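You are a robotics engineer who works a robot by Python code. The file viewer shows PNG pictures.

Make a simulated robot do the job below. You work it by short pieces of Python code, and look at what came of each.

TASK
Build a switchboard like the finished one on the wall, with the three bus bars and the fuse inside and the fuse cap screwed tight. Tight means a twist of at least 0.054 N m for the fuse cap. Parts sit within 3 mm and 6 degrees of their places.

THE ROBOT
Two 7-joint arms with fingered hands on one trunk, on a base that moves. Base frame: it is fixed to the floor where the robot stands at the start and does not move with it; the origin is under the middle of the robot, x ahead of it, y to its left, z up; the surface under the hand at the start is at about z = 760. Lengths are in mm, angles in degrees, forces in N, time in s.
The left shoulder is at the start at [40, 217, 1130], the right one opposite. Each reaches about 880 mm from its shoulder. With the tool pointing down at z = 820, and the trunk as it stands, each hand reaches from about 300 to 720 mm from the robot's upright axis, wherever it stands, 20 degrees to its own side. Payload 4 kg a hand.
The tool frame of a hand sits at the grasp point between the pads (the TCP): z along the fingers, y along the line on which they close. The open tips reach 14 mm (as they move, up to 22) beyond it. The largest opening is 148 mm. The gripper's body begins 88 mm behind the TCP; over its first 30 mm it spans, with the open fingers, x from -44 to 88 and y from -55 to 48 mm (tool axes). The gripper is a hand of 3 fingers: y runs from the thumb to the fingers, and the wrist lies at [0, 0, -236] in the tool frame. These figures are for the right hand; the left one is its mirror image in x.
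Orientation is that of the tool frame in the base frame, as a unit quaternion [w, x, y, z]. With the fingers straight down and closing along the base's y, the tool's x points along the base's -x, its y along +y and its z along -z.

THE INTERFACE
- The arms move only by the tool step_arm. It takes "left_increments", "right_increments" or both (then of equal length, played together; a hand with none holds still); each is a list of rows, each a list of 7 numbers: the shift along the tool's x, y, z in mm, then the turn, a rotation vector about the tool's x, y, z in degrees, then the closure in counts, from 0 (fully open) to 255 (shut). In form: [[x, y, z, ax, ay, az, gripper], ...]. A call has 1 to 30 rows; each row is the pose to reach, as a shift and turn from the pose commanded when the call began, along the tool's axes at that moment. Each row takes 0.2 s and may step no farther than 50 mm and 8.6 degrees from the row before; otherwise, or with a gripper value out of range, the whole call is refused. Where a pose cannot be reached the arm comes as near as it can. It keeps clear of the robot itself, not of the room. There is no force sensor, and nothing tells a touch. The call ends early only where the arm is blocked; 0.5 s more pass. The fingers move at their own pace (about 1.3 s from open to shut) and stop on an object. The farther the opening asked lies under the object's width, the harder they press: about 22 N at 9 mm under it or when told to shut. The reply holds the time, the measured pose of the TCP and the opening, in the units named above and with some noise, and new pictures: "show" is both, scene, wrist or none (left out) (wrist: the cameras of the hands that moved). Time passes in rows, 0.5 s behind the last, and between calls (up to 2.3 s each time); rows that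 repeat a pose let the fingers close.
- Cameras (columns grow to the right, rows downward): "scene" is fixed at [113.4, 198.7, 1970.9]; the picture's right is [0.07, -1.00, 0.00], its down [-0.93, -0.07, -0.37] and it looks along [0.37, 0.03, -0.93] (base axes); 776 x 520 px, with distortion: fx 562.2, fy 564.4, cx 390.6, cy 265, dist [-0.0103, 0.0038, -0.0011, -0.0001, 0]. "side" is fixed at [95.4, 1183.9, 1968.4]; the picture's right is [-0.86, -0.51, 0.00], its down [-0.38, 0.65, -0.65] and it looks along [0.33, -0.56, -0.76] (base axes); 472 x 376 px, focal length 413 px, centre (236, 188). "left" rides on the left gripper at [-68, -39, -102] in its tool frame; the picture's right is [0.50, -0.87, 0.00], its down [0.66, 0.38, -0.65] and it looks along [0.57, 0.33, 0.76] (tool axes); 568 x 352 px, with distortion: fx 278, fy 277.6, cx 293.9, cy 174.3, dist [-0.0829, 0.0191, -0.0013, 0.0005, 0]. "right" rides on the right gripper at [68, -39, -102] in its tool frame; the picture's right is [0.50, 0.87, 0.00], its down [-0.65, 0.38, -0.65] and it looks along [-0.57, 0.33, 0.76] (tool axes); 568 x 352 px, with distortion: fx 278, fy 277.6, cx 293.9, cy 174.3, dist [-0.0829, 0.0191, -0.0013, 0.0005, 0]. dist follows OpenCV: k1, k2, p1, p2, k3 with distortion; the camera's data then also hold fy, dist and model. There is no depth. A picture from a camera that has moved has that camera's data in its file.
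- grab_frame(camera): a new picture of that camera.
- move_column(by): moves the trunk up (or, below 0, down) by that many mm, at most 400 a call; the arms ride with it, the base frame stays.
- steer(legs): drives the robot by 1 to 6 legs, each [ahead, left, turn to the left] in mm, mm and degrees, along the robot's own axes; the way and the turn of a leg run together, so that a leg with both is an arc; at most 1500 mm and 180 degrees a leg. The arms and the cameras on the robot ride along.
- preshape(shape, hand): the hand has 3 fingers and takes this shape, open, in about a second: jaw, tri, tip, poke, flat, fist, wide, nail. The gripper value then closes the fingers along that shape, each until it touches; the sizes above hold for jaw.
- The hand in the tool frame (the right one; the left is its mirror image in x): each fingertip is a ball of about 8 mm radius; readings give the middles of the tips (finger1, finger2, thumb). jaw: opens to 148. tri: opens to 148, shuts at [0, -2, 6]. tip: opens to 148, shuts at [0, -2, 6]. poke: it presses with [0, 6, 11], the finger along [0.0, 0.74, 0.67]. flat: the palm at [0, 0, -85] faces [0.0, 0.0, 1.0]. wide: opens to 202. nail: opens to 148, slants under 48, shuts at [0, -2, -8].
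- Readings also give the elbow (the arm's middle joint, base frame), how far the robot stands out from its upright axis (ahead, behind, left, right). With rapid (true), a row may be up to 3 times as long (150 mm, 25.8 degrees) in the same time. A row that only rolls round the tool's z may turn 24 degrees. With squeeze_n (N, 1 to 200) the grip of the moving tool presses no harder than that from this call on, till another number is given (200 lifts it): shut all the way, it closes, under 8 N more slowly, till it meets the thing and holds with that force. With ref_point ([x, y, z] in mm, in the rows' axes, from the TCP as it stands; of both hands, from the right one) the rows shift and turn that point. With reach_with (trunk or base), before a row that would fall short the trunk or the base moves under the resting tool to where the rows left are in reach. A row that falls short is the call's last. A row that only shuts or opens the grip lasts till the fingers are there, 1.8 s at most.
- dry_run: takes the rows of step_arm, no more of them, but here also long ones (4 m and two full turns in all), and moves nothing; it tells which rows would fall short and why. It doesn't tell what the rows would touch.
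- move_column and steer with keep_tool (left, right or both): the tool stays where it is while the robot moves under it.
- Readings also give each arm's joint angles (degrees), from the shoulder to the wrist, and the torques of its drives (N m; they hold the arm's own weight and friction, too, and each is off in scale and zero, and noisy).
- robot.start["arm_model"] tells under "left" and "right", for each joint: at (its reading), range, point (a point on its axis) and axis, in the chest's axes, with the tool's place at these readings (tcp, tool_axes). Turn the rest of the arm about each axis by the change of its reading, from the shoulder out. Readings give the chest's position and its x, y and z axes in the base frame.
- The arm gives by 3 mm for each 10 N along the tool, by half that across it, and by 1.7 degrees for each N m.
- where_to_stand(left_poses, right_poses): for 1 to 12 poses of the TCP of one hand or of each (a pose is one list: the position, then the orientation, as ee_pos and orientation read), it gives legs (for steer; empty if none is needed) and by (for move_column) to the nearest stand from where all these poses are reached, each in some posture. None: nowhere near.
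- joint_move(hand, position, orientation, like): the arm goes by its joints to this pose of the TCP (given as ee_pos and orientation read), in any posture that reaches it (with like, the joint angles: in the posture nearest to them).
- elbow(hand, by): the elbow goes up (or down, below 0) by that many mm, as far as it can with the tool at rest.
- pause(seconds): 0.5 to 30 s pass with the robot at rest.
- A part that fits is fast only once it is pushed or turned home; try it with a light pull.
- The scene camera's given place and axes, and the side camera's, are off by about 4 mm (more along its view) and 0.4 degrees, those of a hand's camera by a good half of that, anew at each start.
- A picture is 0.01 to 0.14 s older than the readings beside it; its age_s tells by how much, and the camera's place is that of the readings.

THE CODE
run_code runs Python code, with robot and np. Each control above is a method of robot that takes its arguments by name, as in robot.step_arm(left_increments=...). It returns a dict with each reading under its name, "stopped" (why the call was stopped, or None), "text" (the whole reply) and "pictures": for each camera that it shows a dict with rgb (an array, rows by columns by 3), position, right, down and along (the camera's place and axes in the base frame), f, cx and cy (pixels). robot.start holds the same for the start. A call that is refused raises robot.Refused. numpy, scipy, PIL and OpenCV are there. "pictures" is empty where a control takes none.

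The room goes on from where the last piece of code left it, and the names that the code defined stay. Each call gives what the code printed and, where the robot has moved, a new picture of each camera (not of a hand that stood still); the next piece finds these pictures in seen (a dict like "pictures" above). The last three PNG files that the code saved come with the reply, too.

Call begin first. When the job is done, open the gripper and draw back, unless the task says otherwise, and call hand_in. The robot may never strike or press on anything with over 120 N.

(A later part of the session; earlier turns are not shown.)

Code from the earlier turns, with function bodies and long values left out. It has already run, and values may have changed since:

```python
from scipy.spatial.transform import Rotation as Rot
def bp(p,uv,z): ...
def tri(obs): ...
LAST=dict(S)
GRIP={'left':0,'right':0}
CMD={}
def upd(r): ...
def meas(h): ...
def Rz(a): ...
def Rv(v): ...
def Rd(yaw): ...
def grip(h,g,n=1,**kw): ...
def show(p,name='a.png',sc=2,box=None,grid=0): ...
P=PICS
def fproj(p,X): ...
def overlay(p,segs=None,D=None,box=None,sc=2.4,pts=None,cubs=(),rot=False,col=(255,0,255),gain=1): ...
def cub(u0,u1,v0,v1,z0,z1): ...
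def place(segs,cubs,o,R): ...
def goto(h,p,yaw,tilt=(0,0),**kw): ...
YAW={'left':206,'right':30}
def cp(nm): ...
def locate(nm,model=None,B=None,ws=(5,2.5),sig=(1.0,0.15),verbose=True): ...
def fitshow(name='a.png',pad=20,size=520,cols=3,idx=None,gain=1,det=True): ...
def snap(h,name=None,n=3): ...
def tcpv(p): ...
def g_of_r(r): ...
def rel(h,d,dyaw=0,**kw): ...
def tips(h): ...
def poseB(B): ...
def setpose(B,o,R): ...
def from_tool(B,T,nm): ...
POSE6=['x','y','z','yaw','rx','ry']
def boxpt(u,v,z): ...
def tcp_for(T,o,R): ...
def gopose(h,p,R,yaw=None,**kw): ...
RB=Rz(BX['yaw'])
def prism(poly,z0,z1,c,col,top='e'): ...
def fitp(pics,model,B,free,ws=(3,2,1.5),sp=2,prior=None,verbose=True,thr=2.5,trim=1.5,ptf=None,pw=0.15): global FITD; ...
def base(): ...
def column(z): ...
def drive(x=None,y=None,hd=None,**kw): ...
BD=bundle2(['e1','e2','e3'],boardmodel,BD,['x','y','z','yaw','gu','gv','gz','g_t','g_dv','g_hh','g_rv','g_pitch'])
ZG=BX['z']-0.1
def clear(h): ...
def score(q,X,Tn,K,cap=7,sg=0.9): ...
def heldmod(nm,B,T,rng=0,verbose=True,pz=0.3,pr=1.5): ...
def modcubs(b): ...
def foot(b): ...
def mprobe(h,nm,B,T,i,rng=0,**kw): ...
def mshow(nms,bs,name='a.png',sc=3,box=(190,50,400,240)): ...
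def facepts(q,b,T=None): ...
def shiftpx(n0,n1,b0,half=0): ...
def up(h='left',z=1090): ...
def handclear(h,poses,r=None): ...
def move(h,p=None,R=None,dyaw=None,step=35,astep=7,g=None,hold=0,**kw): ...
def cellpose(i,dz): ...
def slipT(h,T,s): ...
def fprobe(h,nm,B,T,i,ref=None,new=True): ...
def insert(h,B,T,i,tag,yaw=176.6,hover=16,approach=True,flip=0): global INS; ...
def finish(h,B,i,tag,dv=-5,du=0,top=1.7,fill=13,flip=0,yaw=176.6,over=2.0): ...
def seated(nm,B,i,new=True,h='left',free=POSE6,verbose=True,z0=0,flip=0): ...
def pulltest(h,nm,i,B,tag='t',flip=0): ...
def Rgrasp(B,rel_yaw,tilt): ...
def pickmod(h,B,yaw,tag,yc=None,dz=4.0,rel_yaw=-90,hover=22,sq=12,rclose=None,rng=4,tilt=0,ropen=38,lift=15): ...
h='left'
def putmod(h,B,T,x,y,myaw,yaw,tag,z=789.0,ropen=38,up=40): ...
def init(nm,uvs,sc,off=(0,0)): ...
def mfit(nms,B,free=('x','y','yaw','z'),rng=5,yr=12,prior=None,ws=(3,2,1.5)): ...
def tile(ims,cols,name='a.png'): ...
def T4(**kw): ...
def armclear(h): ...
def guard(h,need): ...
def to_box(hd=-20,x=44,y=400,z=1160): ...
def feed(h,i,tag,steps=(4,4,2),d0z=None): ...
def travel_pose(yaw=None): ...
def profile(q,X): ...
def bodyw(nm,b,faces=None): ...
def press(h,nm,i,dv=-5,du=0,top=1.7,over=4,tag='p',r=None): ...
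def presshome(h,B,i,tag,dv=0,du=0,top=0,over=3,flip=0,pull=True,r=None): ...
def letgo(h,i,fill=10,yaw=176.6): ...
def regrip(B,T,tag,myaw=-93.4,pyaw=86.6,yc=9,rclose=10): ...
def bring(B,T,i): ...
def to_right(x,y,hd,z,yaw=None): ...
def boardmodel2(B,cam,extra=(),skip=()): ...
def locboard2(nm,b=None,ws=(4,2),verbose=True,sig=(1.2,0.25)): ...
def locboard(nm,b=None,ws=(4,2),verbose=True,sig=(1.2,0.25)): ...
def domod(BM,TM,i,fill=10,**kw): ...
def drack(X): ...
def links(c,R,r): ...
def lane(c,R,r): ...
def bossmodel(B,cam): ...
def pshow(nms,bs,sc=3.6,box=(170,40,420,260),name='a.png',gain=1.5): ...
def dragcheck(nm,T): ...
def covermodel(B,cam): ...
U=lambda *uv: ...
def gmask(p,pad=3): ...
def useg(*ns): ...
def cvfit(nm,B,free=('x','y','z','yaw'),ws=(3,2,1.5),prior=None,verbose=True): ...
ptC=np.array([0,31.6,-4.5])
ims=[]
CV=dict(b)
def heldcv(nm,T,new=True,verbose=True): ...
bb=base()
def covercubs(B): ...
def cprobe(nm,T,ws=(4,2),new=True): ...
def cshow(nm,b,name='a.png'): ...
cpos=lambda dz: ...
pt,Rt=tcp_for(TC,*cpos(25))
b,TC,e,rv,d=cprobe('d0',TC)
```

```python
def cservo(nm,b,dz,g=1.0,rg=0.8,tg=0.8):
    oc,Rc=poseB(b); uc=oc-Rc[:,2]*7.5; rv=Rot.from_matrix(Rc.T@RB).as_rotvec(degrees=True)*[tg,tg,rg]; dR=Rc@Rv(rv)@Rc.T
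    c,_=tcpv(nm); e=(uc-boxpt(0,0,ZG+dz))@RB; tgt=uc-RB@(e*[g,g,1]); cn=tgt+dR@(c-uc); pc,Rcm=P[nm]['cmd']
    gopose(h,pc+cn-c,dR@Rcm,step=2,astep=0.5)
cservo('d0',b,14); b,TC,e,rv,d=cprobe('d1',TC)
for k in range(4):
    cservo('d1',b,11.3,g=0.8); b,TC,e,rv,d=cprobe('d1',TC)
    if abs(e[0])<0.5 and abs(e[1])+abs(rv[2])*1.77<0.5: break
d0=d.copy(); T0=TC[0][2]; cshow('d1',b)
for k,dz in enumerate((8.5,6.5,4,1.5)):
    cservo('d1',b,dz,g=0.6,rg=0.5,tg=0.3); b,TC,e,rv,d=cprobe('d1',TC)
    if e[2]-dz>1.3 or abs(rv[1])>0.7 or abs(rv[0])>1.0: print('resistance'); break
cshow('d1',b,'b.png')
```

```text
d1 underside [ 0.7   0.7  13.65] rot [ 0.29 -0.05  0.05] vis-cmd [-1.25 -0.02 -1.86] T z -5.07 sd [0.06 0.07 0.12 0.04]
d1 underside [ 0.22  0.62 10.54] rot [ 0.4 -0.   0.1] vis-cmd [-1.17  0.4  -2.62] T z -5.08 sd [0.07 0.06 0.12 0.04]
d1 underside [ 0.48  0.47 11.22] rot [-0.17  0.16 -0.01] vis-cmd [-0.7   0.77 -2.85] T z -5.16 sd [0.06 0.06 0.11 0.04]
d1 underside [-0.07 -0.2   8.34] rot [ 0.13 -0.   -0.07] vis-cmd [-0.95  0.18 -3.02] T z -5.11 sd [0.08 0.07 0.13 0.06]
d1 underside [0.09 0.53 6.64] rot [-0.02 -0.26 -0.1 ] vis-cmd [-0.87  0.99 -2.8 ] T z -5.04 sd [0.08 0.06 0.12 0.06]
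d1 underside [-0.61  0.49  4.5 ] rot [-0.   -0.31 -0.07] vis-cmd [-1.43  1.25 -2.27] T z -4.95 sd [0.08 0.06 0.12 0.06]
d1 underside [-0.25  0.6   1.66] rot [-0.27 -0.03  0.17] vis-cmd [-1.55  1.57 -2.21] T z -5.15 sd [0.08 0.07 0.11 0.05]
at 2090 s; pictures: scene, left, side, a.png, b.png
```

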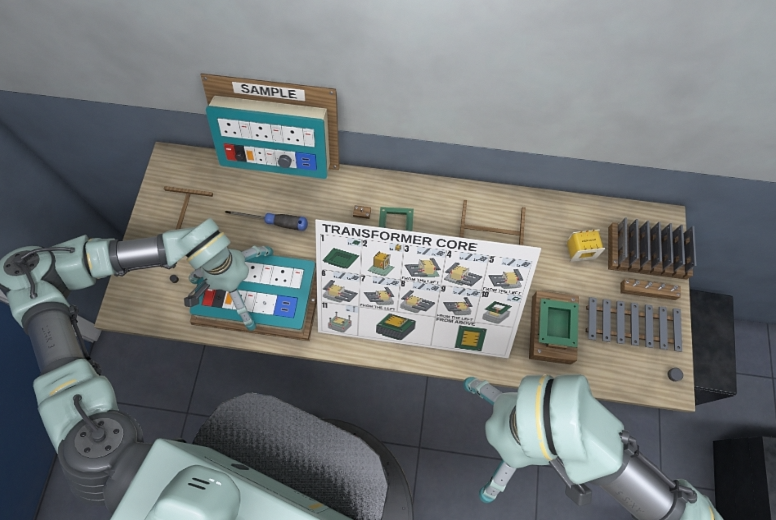

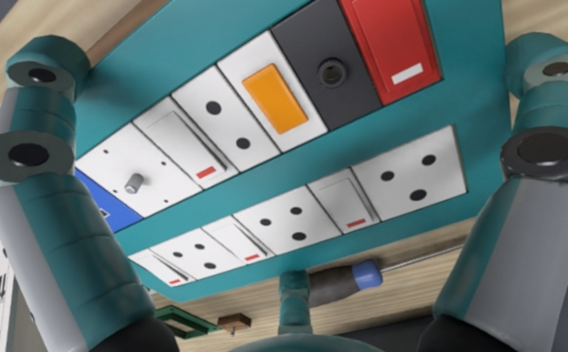

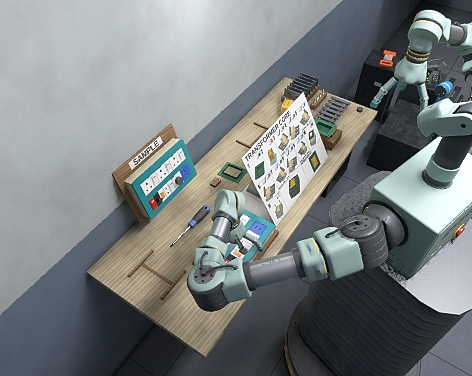

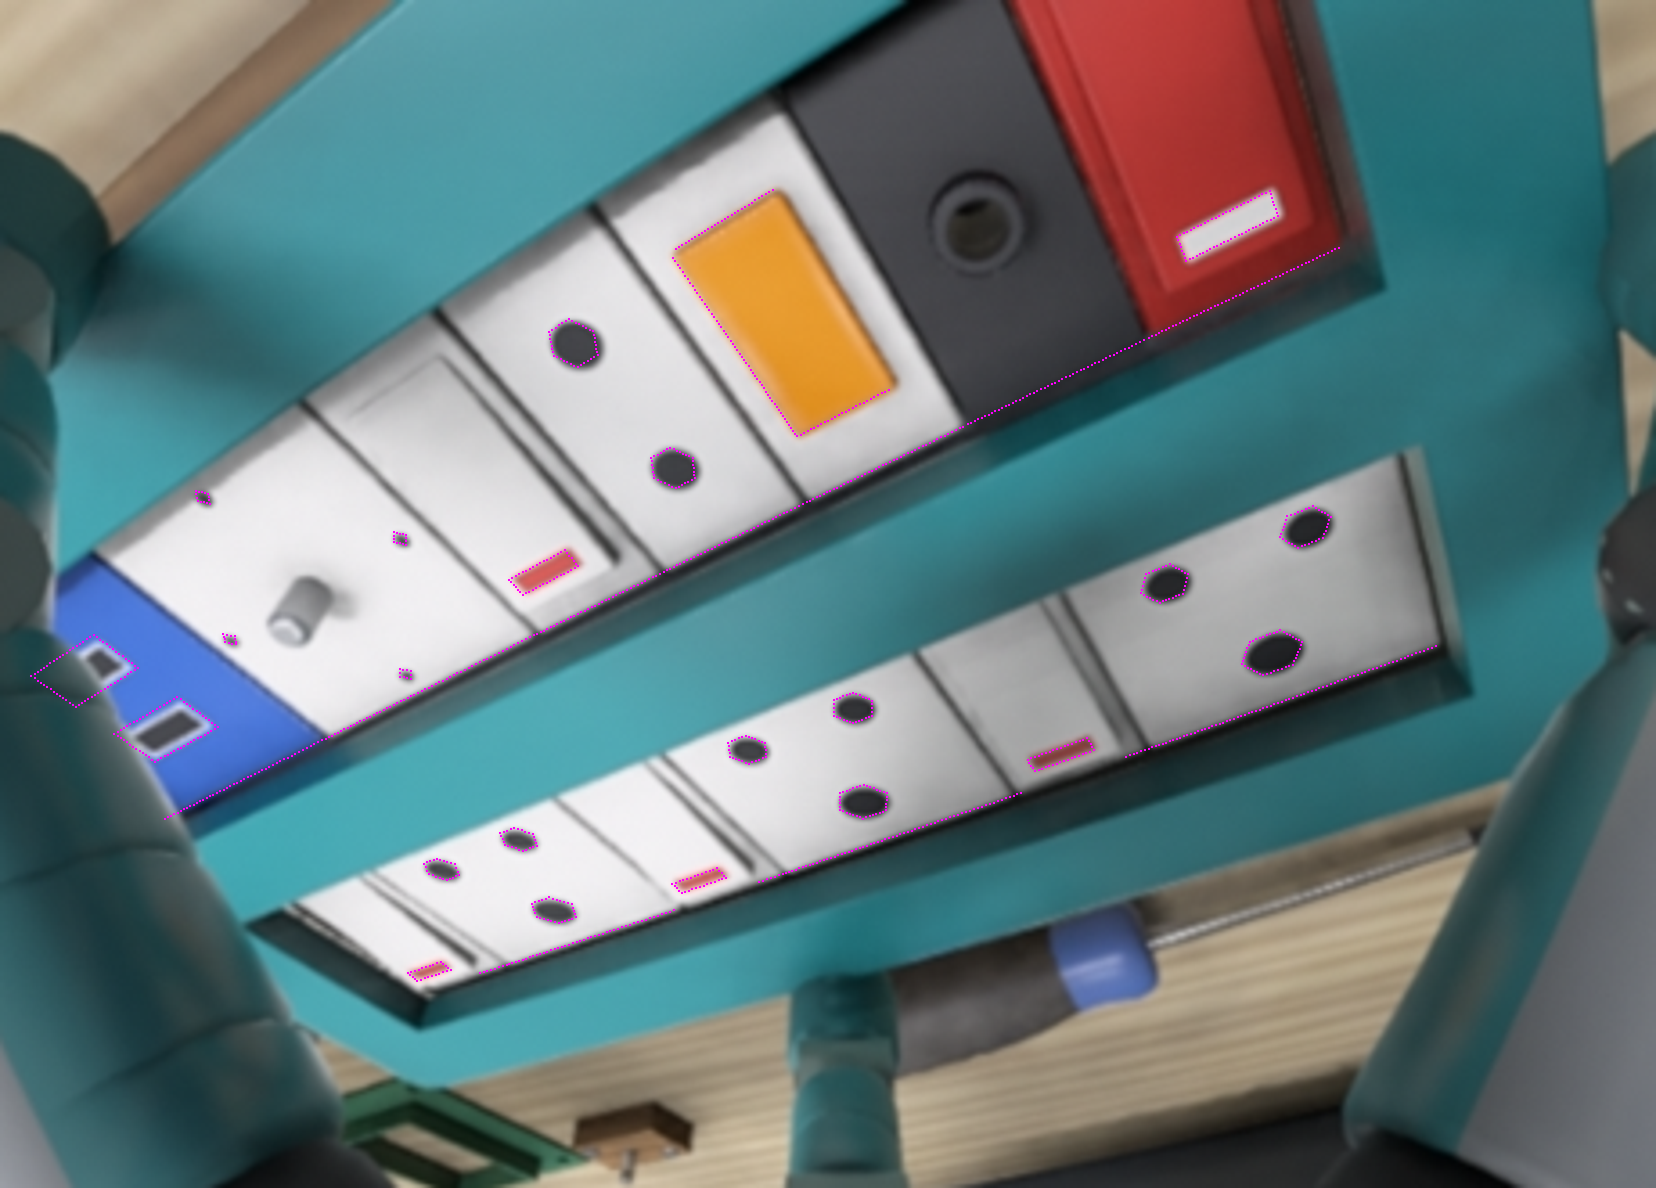

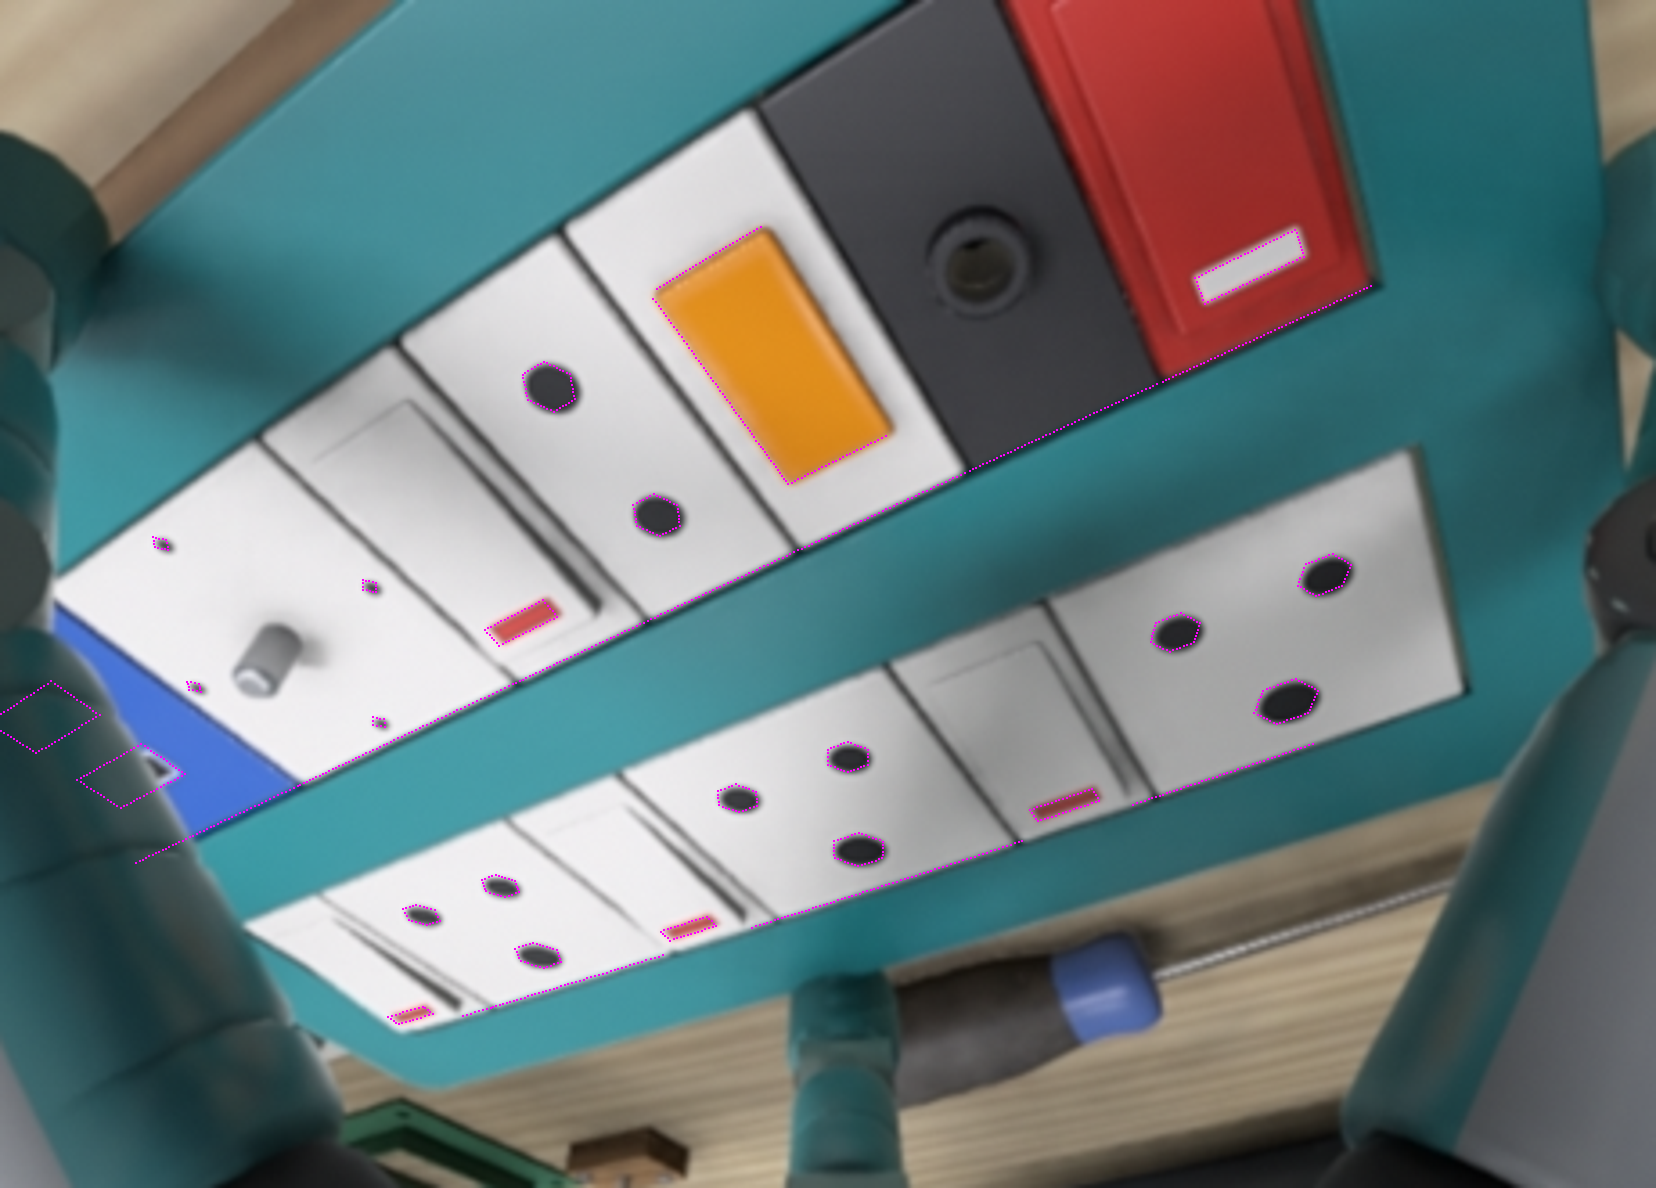

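```python
cservo('d1',b,-0.8,g=0.5,rg=0.5,tg=0.5); b,TC,e,rv,d=cprobe('d2',TC)
grip(h,0,4); rel(h,[0,0,35],step=8)
def cseat(nm,new=True,dz=0.3,verbose=True):
    if new: snap(h,nm)
    useg(nm); b=setpose(CV,boxpt(0,0,ZG+7.5+dz),RB); ex=covercubs(dict(b,z=b['z']-2.5)); P[nm].pop('dx',None)
    def bm(B,cam):
        s,k,c=boardmodel2(B,cam,()); k[:4]=[None]*4; return s,k,c
    locate(nm,bm,BD,ws=(4,2),verbose=False,sig=(2,0.6))
    def cm(B,cam):
        s,k,c=covermodel(B,cam); n=len(s)-16; return s[:n],k[:n],[]
    b=fitp([nm],cm,b,POSE6,ws=(3,2,1.5),sp=3,prior=dict(x=.5,y=.5,yaw=.2,z=3,rx=1,ry=1),verbose=False)
    o,R=poseB(b); e=(o-R[:,2]*7.5-boxpt(0,0,ZG))@RB
    if verbose: print(nm,'underside',e,'rot',Rot.from_matrix(RB.T@R).as_rotvec(degrees=True),'med %.2f n %d'%(b['_med'],b['_n']),'dx',P[nm]['dx'])
    return b,e
grip(h,86,4,squeeze_n=25); tips(h)
gopose(h,boxpt(0,0,ZG+8+15+25),Rd(176.6),yaw=176.6,step=15); b,e=cseat('d3'); fitshow(size=1000)
```

```text
d2 underside [ 0.32 -0.43  0.26] rot [-0.36 -0.13 -0.02] vis-cmd [-1.31  0.92 -1.55] T z -5.43 sd [0.07 0.06 0.09 0.05]
  w 131.7 tips [[-65.2, 38.6, 6.8], [64.2, 36.8, 5.7], [-0.4, -74.6, 6.2]] r [75.77 74.   74.6 ] tcp-cmd [ 0.84  1.92 -0.78]
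d3 underside [-0.01 -0.65  0.46] rot [-0.43  0.04  0.09] med 0.04 n 202 dx [0.27 0.08 0.3  0.12 0.32 0.32]
at 2098 s; pictures: scene, left, side, a.png
```

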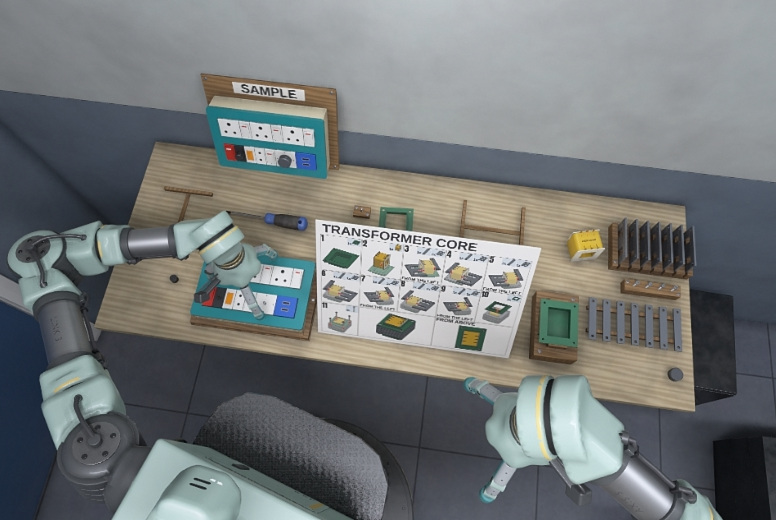

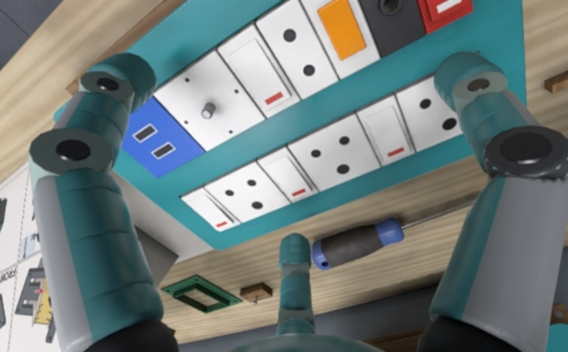

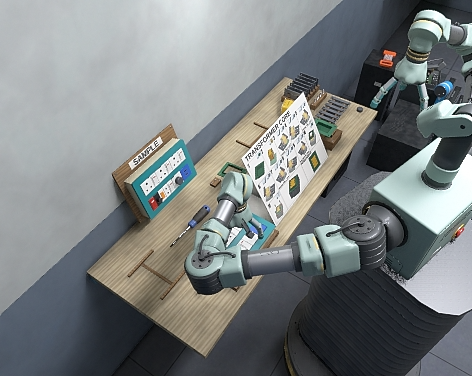

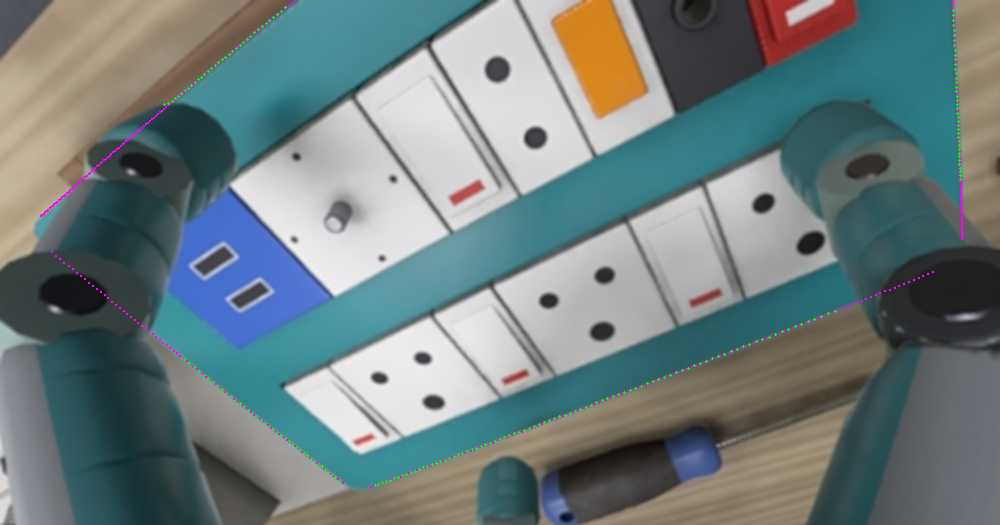

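```python
def cpress(over):
    off=tcpv('d3')[0]-P['d3']['cmd'][0]; zc=ZG+8+15.2
    move(h,boxpt(0,0,zc+5)-off,step=8)
    for dz in (2,-over/2,-over):
        move(h,boxpt(0,0,zc+dz)-off,step=1.5); snap(h,'p',n=1); b,e=cseat('p',new=False,verbose=False); print('   asked %.1f at %.2f'%(dz,tcpv('p')[0][2]-zc),'cover',e,LAST['left_fingertips'])
    move(h,boxpt(0,0,zc+25)-off,step=5)
def cpull(lift=4,sq=10):
    off=tcpv('d3')[0]-P['d3']['cmd'][0]; grip(h,0,4); R=Rd(176.6); c=boxpt(0,0,ZG+8-4.0)-R@ptC-off
    gopose(h,c+[0,0,25],R,step=15); move(h,c,step=5); grip(h,45,4,squeeze_n=sq); tips(h); b0,e0=cseat('t0'); z0=tcpv('t0')[0][2]-P['t0']['tcp'][2]
    rel(h,[0,0,lift],step=1); b1,e1=cseat('t1',dz=1.5); z1=tcpv('t1')[0][2]-P['t1']['tcp'][2]
    print('   pull: cover moved against the modules by',e1-e0,'box rose by %.1f'%(z0-z1),'hand rose %.1f'%(P['t1']['tcp'][2]-P['t0']['tcp'][2]))
    rel(h,[0,0,-lift],step=1); grip(h,0,4); rel(h,[0,0,35],step=8)
    tile([show(P[n],None,2.1,(100,0,530,330)) for n in ('t0','t1')],2)
cpress(7); b,e=cseat('d4'); cpull()
```

```text
asked 2.0 at 2.62 cover [ 1.16 -0.76  0.56] [[-65.2, 38.6, 6.8], [64.2, 36.8, 5.7], [-0.4, -74.6, 6.2]]
   asked -3.5 at -1.57 cover [-0.7  -0.26  0.72] [[-65.2, 36.5, 5.8], [65.5, 35.7, 5.8], [-0.4, -74.6, 6.2]]
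   asked -7.0 at -1.63 cover [-0.41 -0.19  0.7 ] [[-65.2, 36.5, 5.8], [65.5, 35.7, 5.8], [0.5, -76.1, 5.5]]
d4 underside [-0.68 -0.28  0.85] rot [-0.57  0.18  0.19] med 0.04 n 207 dx [0.09 0.49 0.26 0.15 0.45 0.34]
  w 180.9 tips [[-83.6, 47.2, -3.9], [84.9, 47.7, -4.2], [0.4, -98.2, -4.6]] r [96.   97.38 98.2 ] tcp-cmd [-0.3   0.73  0.37]
t0 underside [-0.34 -0.19  0.72] rot [-0.51 -0.09  0.05] med 0.05 n 139 dx [-0.02  0.75 -0.23 -0.08  0.31  0.22]
t1 underside [-0.24 -0.16  0.89] rot [-0.65 -0.05  0.09] med 0.05 n 143 dx [-0.22  0.46 -0.15 -0.02  0.31  0.09]
   pull: cover moved against the modules by [0.1  0.03 0.17] box rose by -0.1 hand rose 1.3
at 2118 s; pictures: scene, left, side, a.png
```

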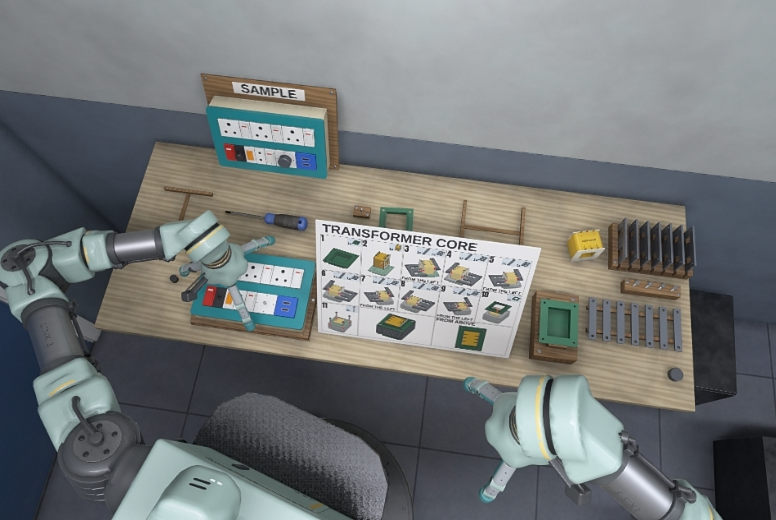

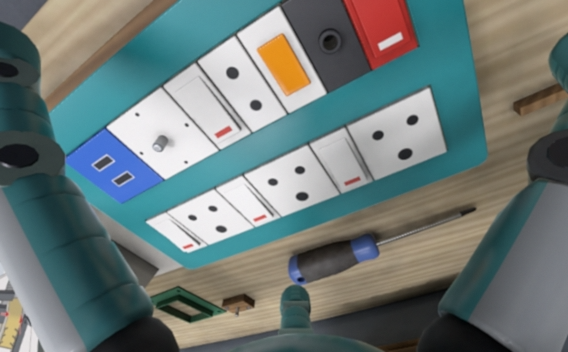

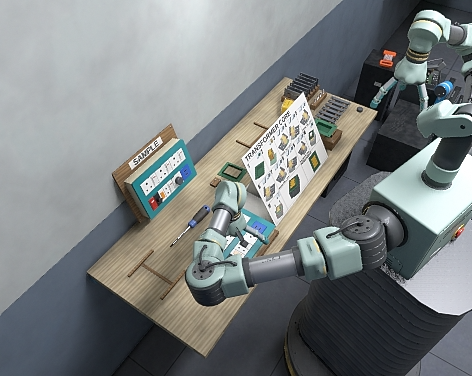

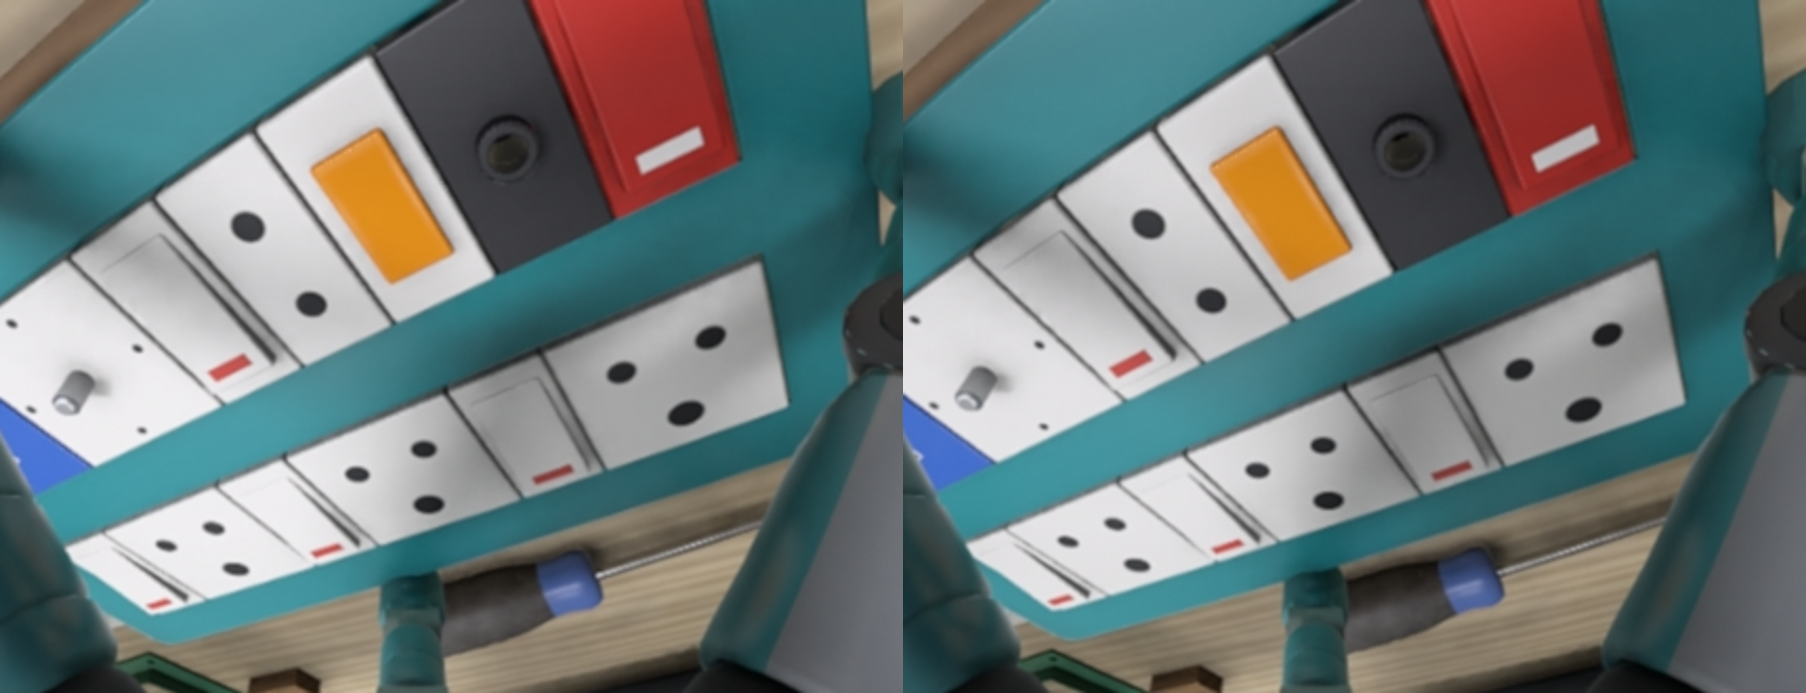

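```python
rel(h,[0,20,70],step=20); upd(robot.preshape(shape='jaw',hand='left')); GRIP[h]=0; grip(h,g_of_r(40),3)
goto(h,[503,715,880],176.6); goto(h,[498,722,812],176.6); snap(h,'k1'); goto(h,[505,720,812],60); snap(h,'k2'); goto(h,[520,700,800],-60); snap(h,'k3'); clear(h)
goto(h,[500,620,960],-40); column(1250); drive(35,320,-36); clear(h); print(CMD[h][0],YAW[h])
tile([show(P[n],None,6,(245,90,345,190)) for n in ('k1','k2')]+[show(P['k3'],None,6,(245,130,345,230))],3)
```

```text
clearance: card 229 (cam), wall 279 (palm), sample 166 (palm) q [76.3, 76.8, -98.6, 104.7, -122.6, 82.3, -124.0]
base [ 32.9 320.9 -36.1] edge gap 310.84040000000005
   clearance: card 52 (palm), wall 207 (palm), sample 159 (palm) q [94.8, 72.9, -90.8, 118.3, -124.1, 112.8, -102.0]
[ 575.   393.6 1042.5] -56.6172347136901
at 2142 s; pictures: scene, right, left, side, a.png
```

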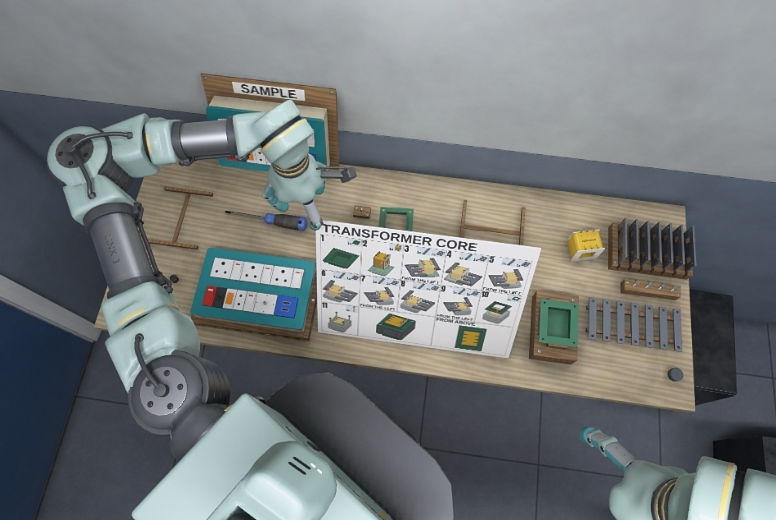

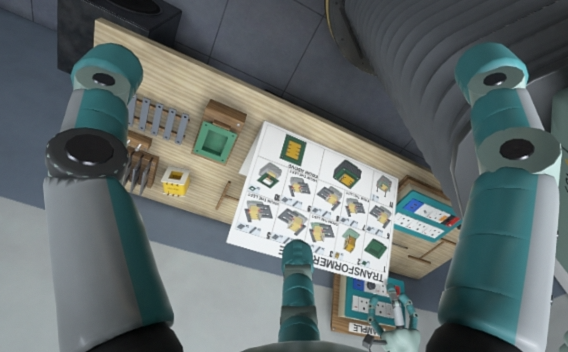

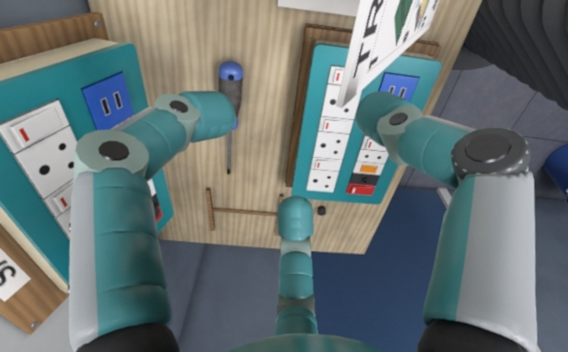

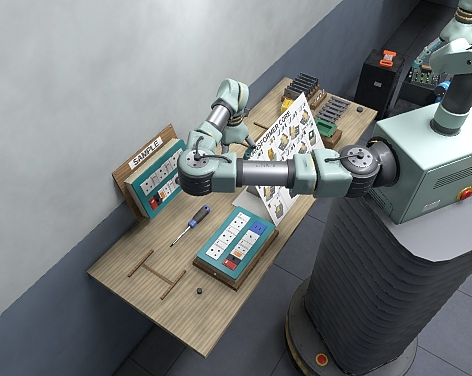

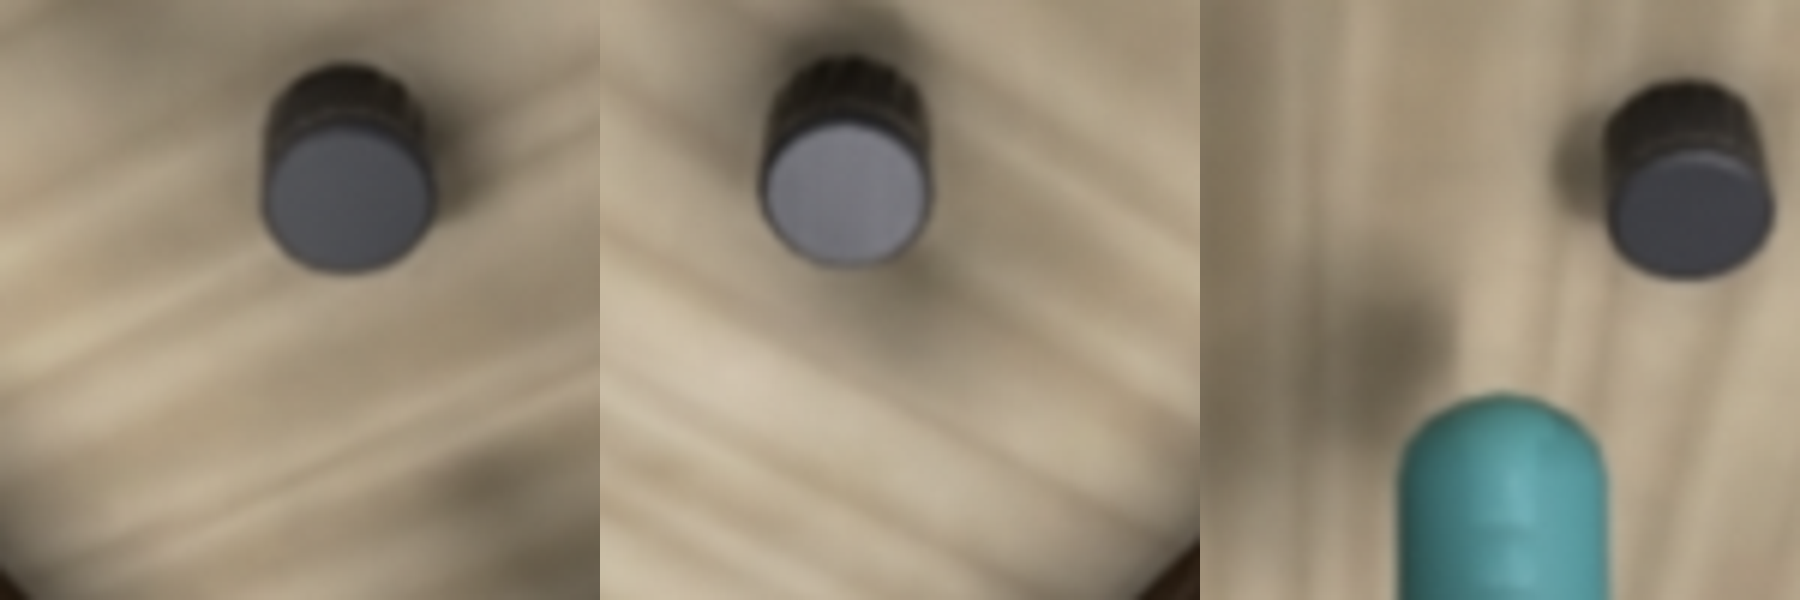

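```python
print(handclear(h,[meas(h)]), meas(h)[0]-CMD[h][0])
rel(h,[0,25,40],step=15); goto(h,[645,400,1090],-30); goto(h,[670,310,960],-30); clear(h)
goto(h,[690,305,850],-30); clear(h); snap(h,'u0')
goto(h,[695,310,830],-90); clear(h); snap(h,'u1')
goto(h,[690,312,830],170); clear(h); snap(h,'u2')
ims=[]
for n in ('u0','u1','u2'):
    uv=fproj(cp(n),np.array([[703,315,785.]]))[0]; ims.append(show(P[n],None,6,(uv[0]-50,uv[1]-50,uv[0]+50,uv[1]+50))); print(uv)
tile(ims,3)
```

```text
{'card': (2.6, 'knuck'), 'wall': (196.4, 'knuck'), 'sample': (137.0, 'knuck')} [0. 0. 0.]
   clearance: card 72 (palm), wall 91 (cam), sample 57 (palm) q [81.5, 55.0, -87.3, 88.6, -126.9, 103.3, -82.4]
   clearance: card 70 (fore), wall 73 (cam), sample 27 (palm) q [69.7, 49.0, -86.5, 75.3, -126.2, 89.4, -83.0]
Traceback (most recent call last):
  File "code192", line 4, in <module>
    goto(h,[695,310,830],-90); clear(h); snap(h,'u1')
    ~~~~^^^^^^^^^^^^^^^^^^^^^
  File "code13", line 5, in goto
    return move(h,p,R,dyaw=d,**kw)
  File "code84", line 16, in move
    YAW[h]=unwrap(h,CMD[h][1]) if not dyaw else YAW[h]-dyaw; raise RuntimeError('too near: %s'%w)
                                                             ^^^^^^^^^^^^^^^^^^^^^^^^^^^^^^^^^^^^
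RuntimeError: too near: {'card': (90.7, 'wrist'), 'wall': (71.1, 'knuck'), 'sample': (-3.1, 'knuck')}
at 2148 s; pictures: scene, left, side
```

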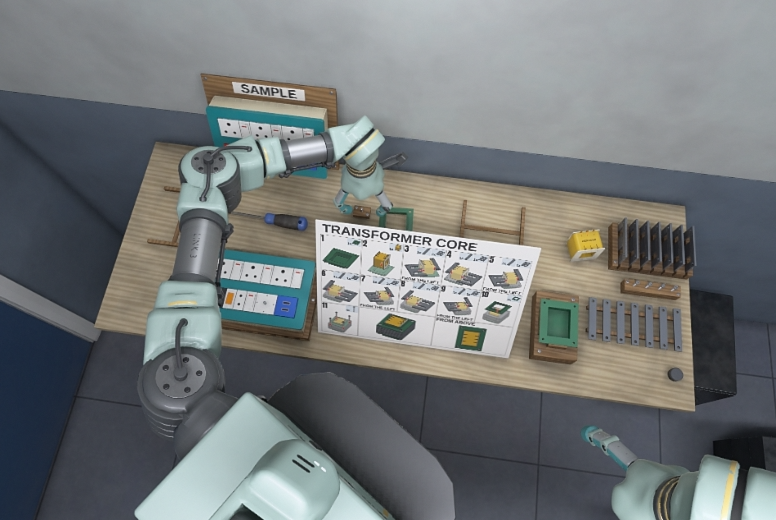

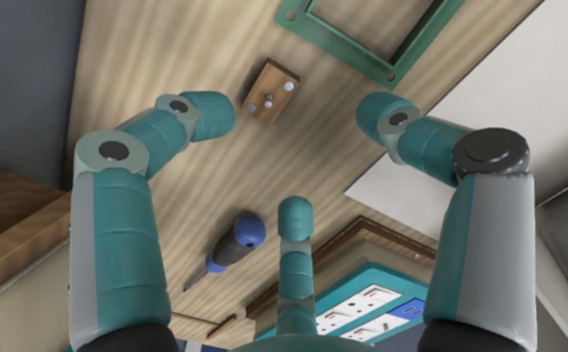

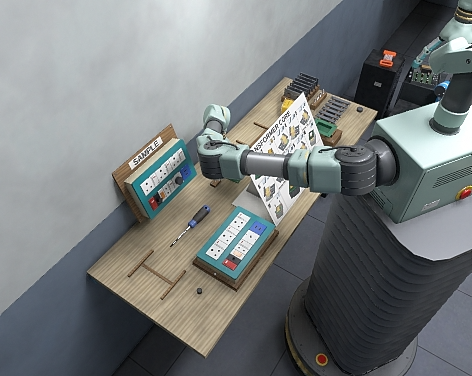

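```python
grip(h,g_of_r(24),1); goto(h,[697,310,815],-30); clear(h); snap(h,'u1')
goto(h,[665,285,850],-30); goto(h,[665,285,850],210); goto(h,[693,312,820],210); clear(h); snap(h,'u2')
ims=[]
for n in ('u0','u1','u2'):
    uv=np.round(fproj(cp(n),np.array([[700,315,785.]]))[0]); ims.append(show(P[n],None,8,(uv[0]-40,uv[1]-40,uv[0]+40,uv[1]+40))); print(uv)
tile(ims,3)
```

```text
clearance: card 52 (fore), wall 66 (cam), sample 17 (palm) q [66.2, 46.8, -86.1, 69.5, -125.2, 85.0, -84.7]
   clearance: card 34 (fore), wall 82 (palm), sample 16 (palm) q [51.2, 44.2, -55.8, 71.7, -149.2, 103.9, 143.8]
[271. 109.]
[281. 138.]
[306. 134.]
at 2162 s; pictures: scene, left, side, a.png
```

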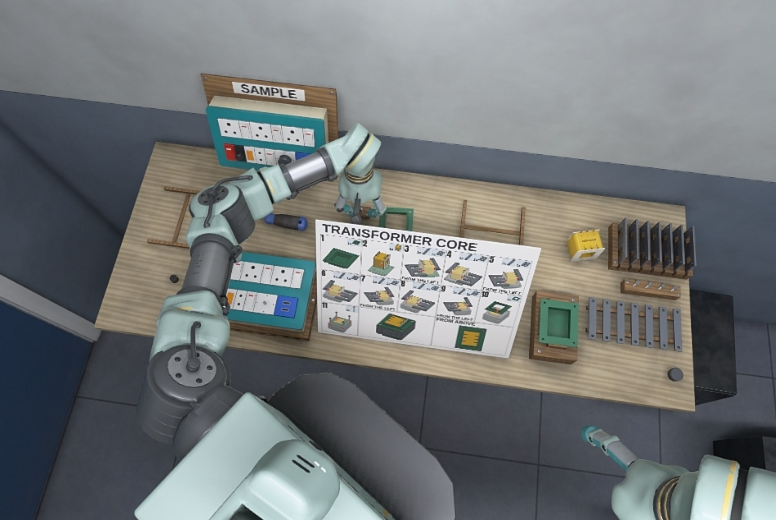

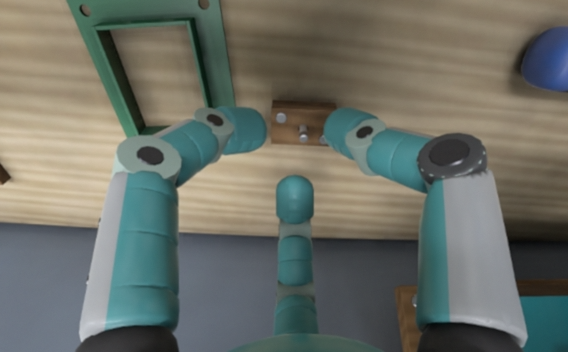

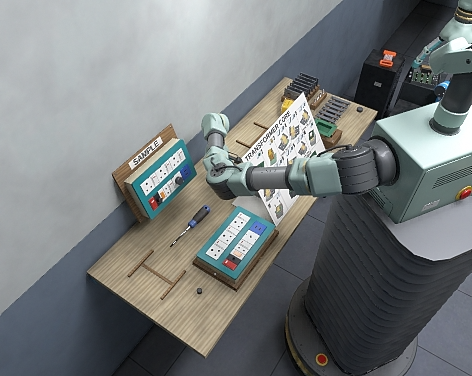

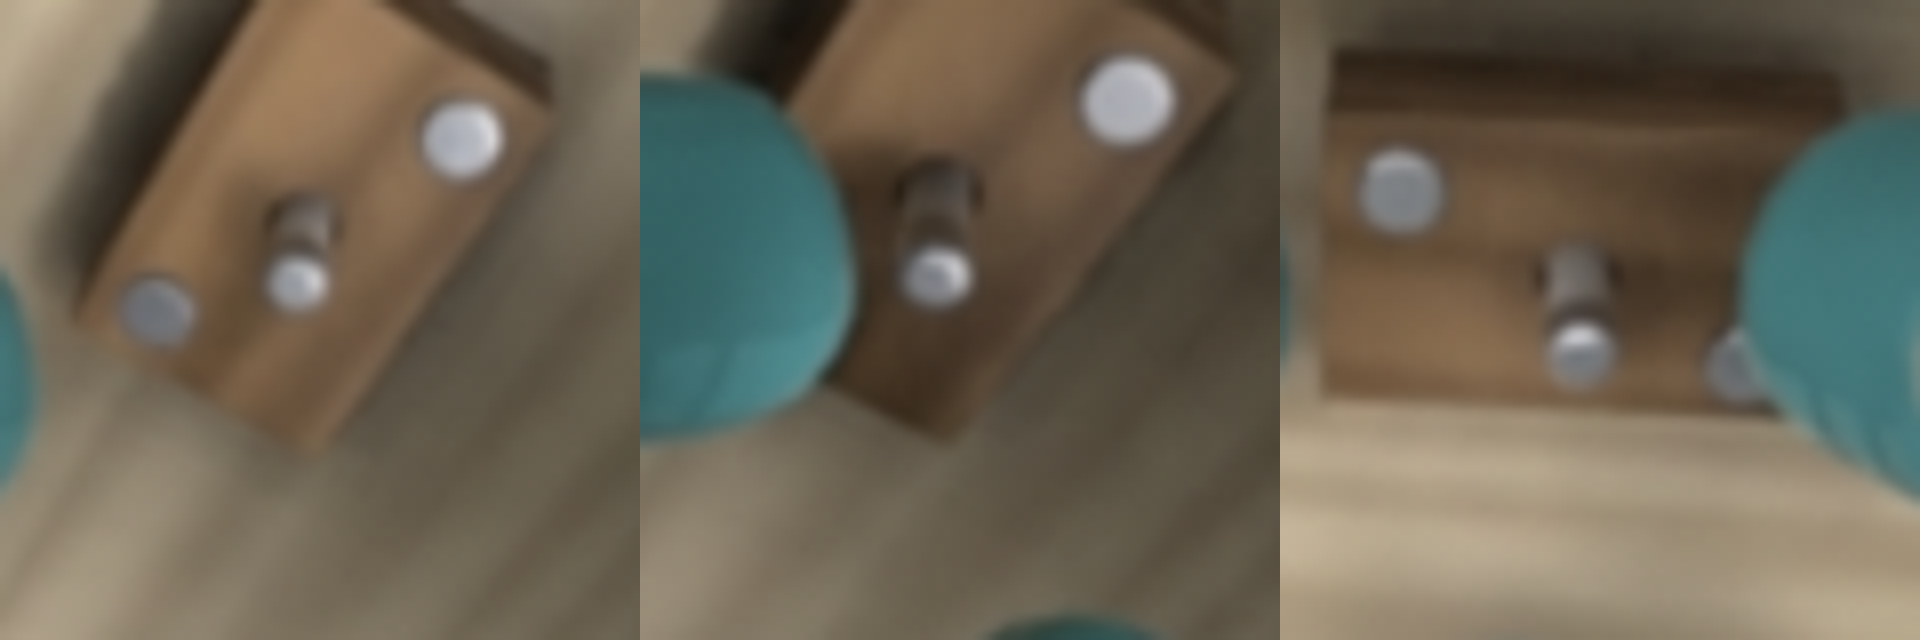

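```python
UO={'u0':(0,(271-40,109-40)),'u1':(640,(281-40,138-40)),'u2':(1280,(306-40,134-40))}
def T3(**kw):
    X,e=tri([(cp(n),(np.array(uv,float)-(UO[n][0],0))/8+UO[n][1]-0.5) for n,uv in kw.items()]); print(np.round(X,1),e); return X
ft=T3(u0=(297,283),u1=(936,277),u2=(1581,357))
s1=T3(u0=(462,139),u1=(1127,101),u2=(1401,193))
c1=T3(u0=(551,112),u1=(1236,75),u2=(1329,110))
hb=T3(u0=(304,220),u1=(940,192),u2=(1578,275))
print('fuse dia',[round(w/8*np.linalg.norm(cp(n)['position']-ft)/278,2) for n,w in (('u0',62),('u1',72),('u2',68))])
```

```text
[703.4 313.  784.2] [[-0.1, 0.2], [-0.4, 0.2], [-0.5, -0.3]]
[695.6 299.6 773.5] [[-0.2, 0.1], [-0.4, 0.3], [-0.6, -0.4]]
[689.6 294.5 771.9] [[0.2, 0.3], [-0.6, -0.1], [-0.4, -0.2]]
[703.5 313.1 772.3] [[-0.0, 0.2], [-0.4, 0.1], [-0.4, -0.3]]
fuse dia [np.float64(5.23), np.float64(5.07), np.float64(5.04)]
at 2162 s; pictures: none, as the robot has not moved
```

```python
def cylmodel(B,cam):
    o,R=poseB(B); c=(cam-o)@R; r=B['r']; L=B['L']; th=np.linspace(0,2*np.pi,25)[:-1]
    s,k=prism([(r*np.cos(t),r*np.sin(t)) for t in th],-L,0,c,B.get('col','e'),B.get('top','e'))
    if not B.get('bottom',1): k=[x if a[0,2]==0 else None for a,x in zip(s,k)]
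    a0=np.arctan2(c[1],c[0]); da=np.arccos(r/np.hypot(*c[:2]))
    for sg in (-1,1):
        p=r*np.array([np.cos(a0+sg*da),np.sin(a0+sg*da)]); e=np.array([[*p,-L],[*p,0]]); s.append(e if sg>0 else e[::-1]); k.append(B.get('col','e'))
    s,_=place(s,[],o,R); return s,k,list(B.get('occ',[]))
def cyshow(nms,bs,half=32,sc=9,name='a.png',gain=1.2,pts=None,at=None):
    ims=[]
    for nm,b in zip(nms,bs):
        q=cp(nm); o,R=poseB(b); s=cylmodel(b,q['position'])[0]; uv=np.round(fproj(q,(o-R[:,2]*b['L']/2)[None])[0]) if at is None else at
        ims.append(overlay(q,s,None,(uv[0]-half,uv[1]-half,uv[0]+half,uv[1]+half),sc,gain=gain))
    return tile(ims,min(3,len(ims)),name)
def blob(nm,X,rad=7):
    q=cp(nm); uv=fproj(q,np.array([X],float))[0]; im=q['rgb'].astype(float); f=im[...,2]-0.55*im[...,0]
    for it in range(3):
        yy,xx=np.mgrid[:352,:568]; m=np.hypot(xx-uv[0],yy-uv[1])<rad; v=f[m]; t=(np.percentile(v,15)+np.percentile(v,90))/2; w=np.clip((f-t)/(np.percentile(v,90)-t)*1.5+0.5,0,1)*m
        uv=np.array([(w*xx).sum(),(w*yy).sum()])/w.sum()
    return uv
FU=dict(x=703.4,y=313.0,z=784.2,yaw=0,rx=0,ry=0,r=2.5,L=12.)
for n in ('u0','u1','u2'): print(n,bp(cp(n),blob(n,ft),784.2))
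goto(h,[665,285,850],210); goto(h,[665,285,850],-30); upd(robot.elbow(hand='left',by=35)); grip(h,g_of_r(19),2)
goto(h,[700,311,815],-30,step=15); goto(h,[703.4,313,799],-30,step=6); clear(h); snap(h,'u3')
X=bp(cp('u3'),blob('u3',ft),784.2); print(X,'in tool',(X-P['u3']['tcp'])@P['u3']['R']); tips(h)
cyshow(['u1','u3'],[FU,dict(FU,x=X[0],y=X[1])],half=45)
```

```text
u0 [703.31 312.61 784.2 ]
u1 [703.15 312.65 784.2 ]
u2 [703.11 313.25 784.2 ]
   clearance: card 62 (fore), wall 58 (cam), sample 7 (palm) q [77.4, 44.0, -111.8, 65.0, -104.1, 69.0, -81.5]
[703.7  314.16 784.2 ] in tool [ 2.17  1.76 14.12]
  w 22.4 tips [[-15.9, 9.1, 5.7], [16.3, 9.1, 6.1], [-0.5, -18.7, 5.9]] r [18.32 18.67 18.71] tcp-cmd [ 1.  -1.8 -0.3]
at 2177 s; pictures: scene, left, side, a.png
```

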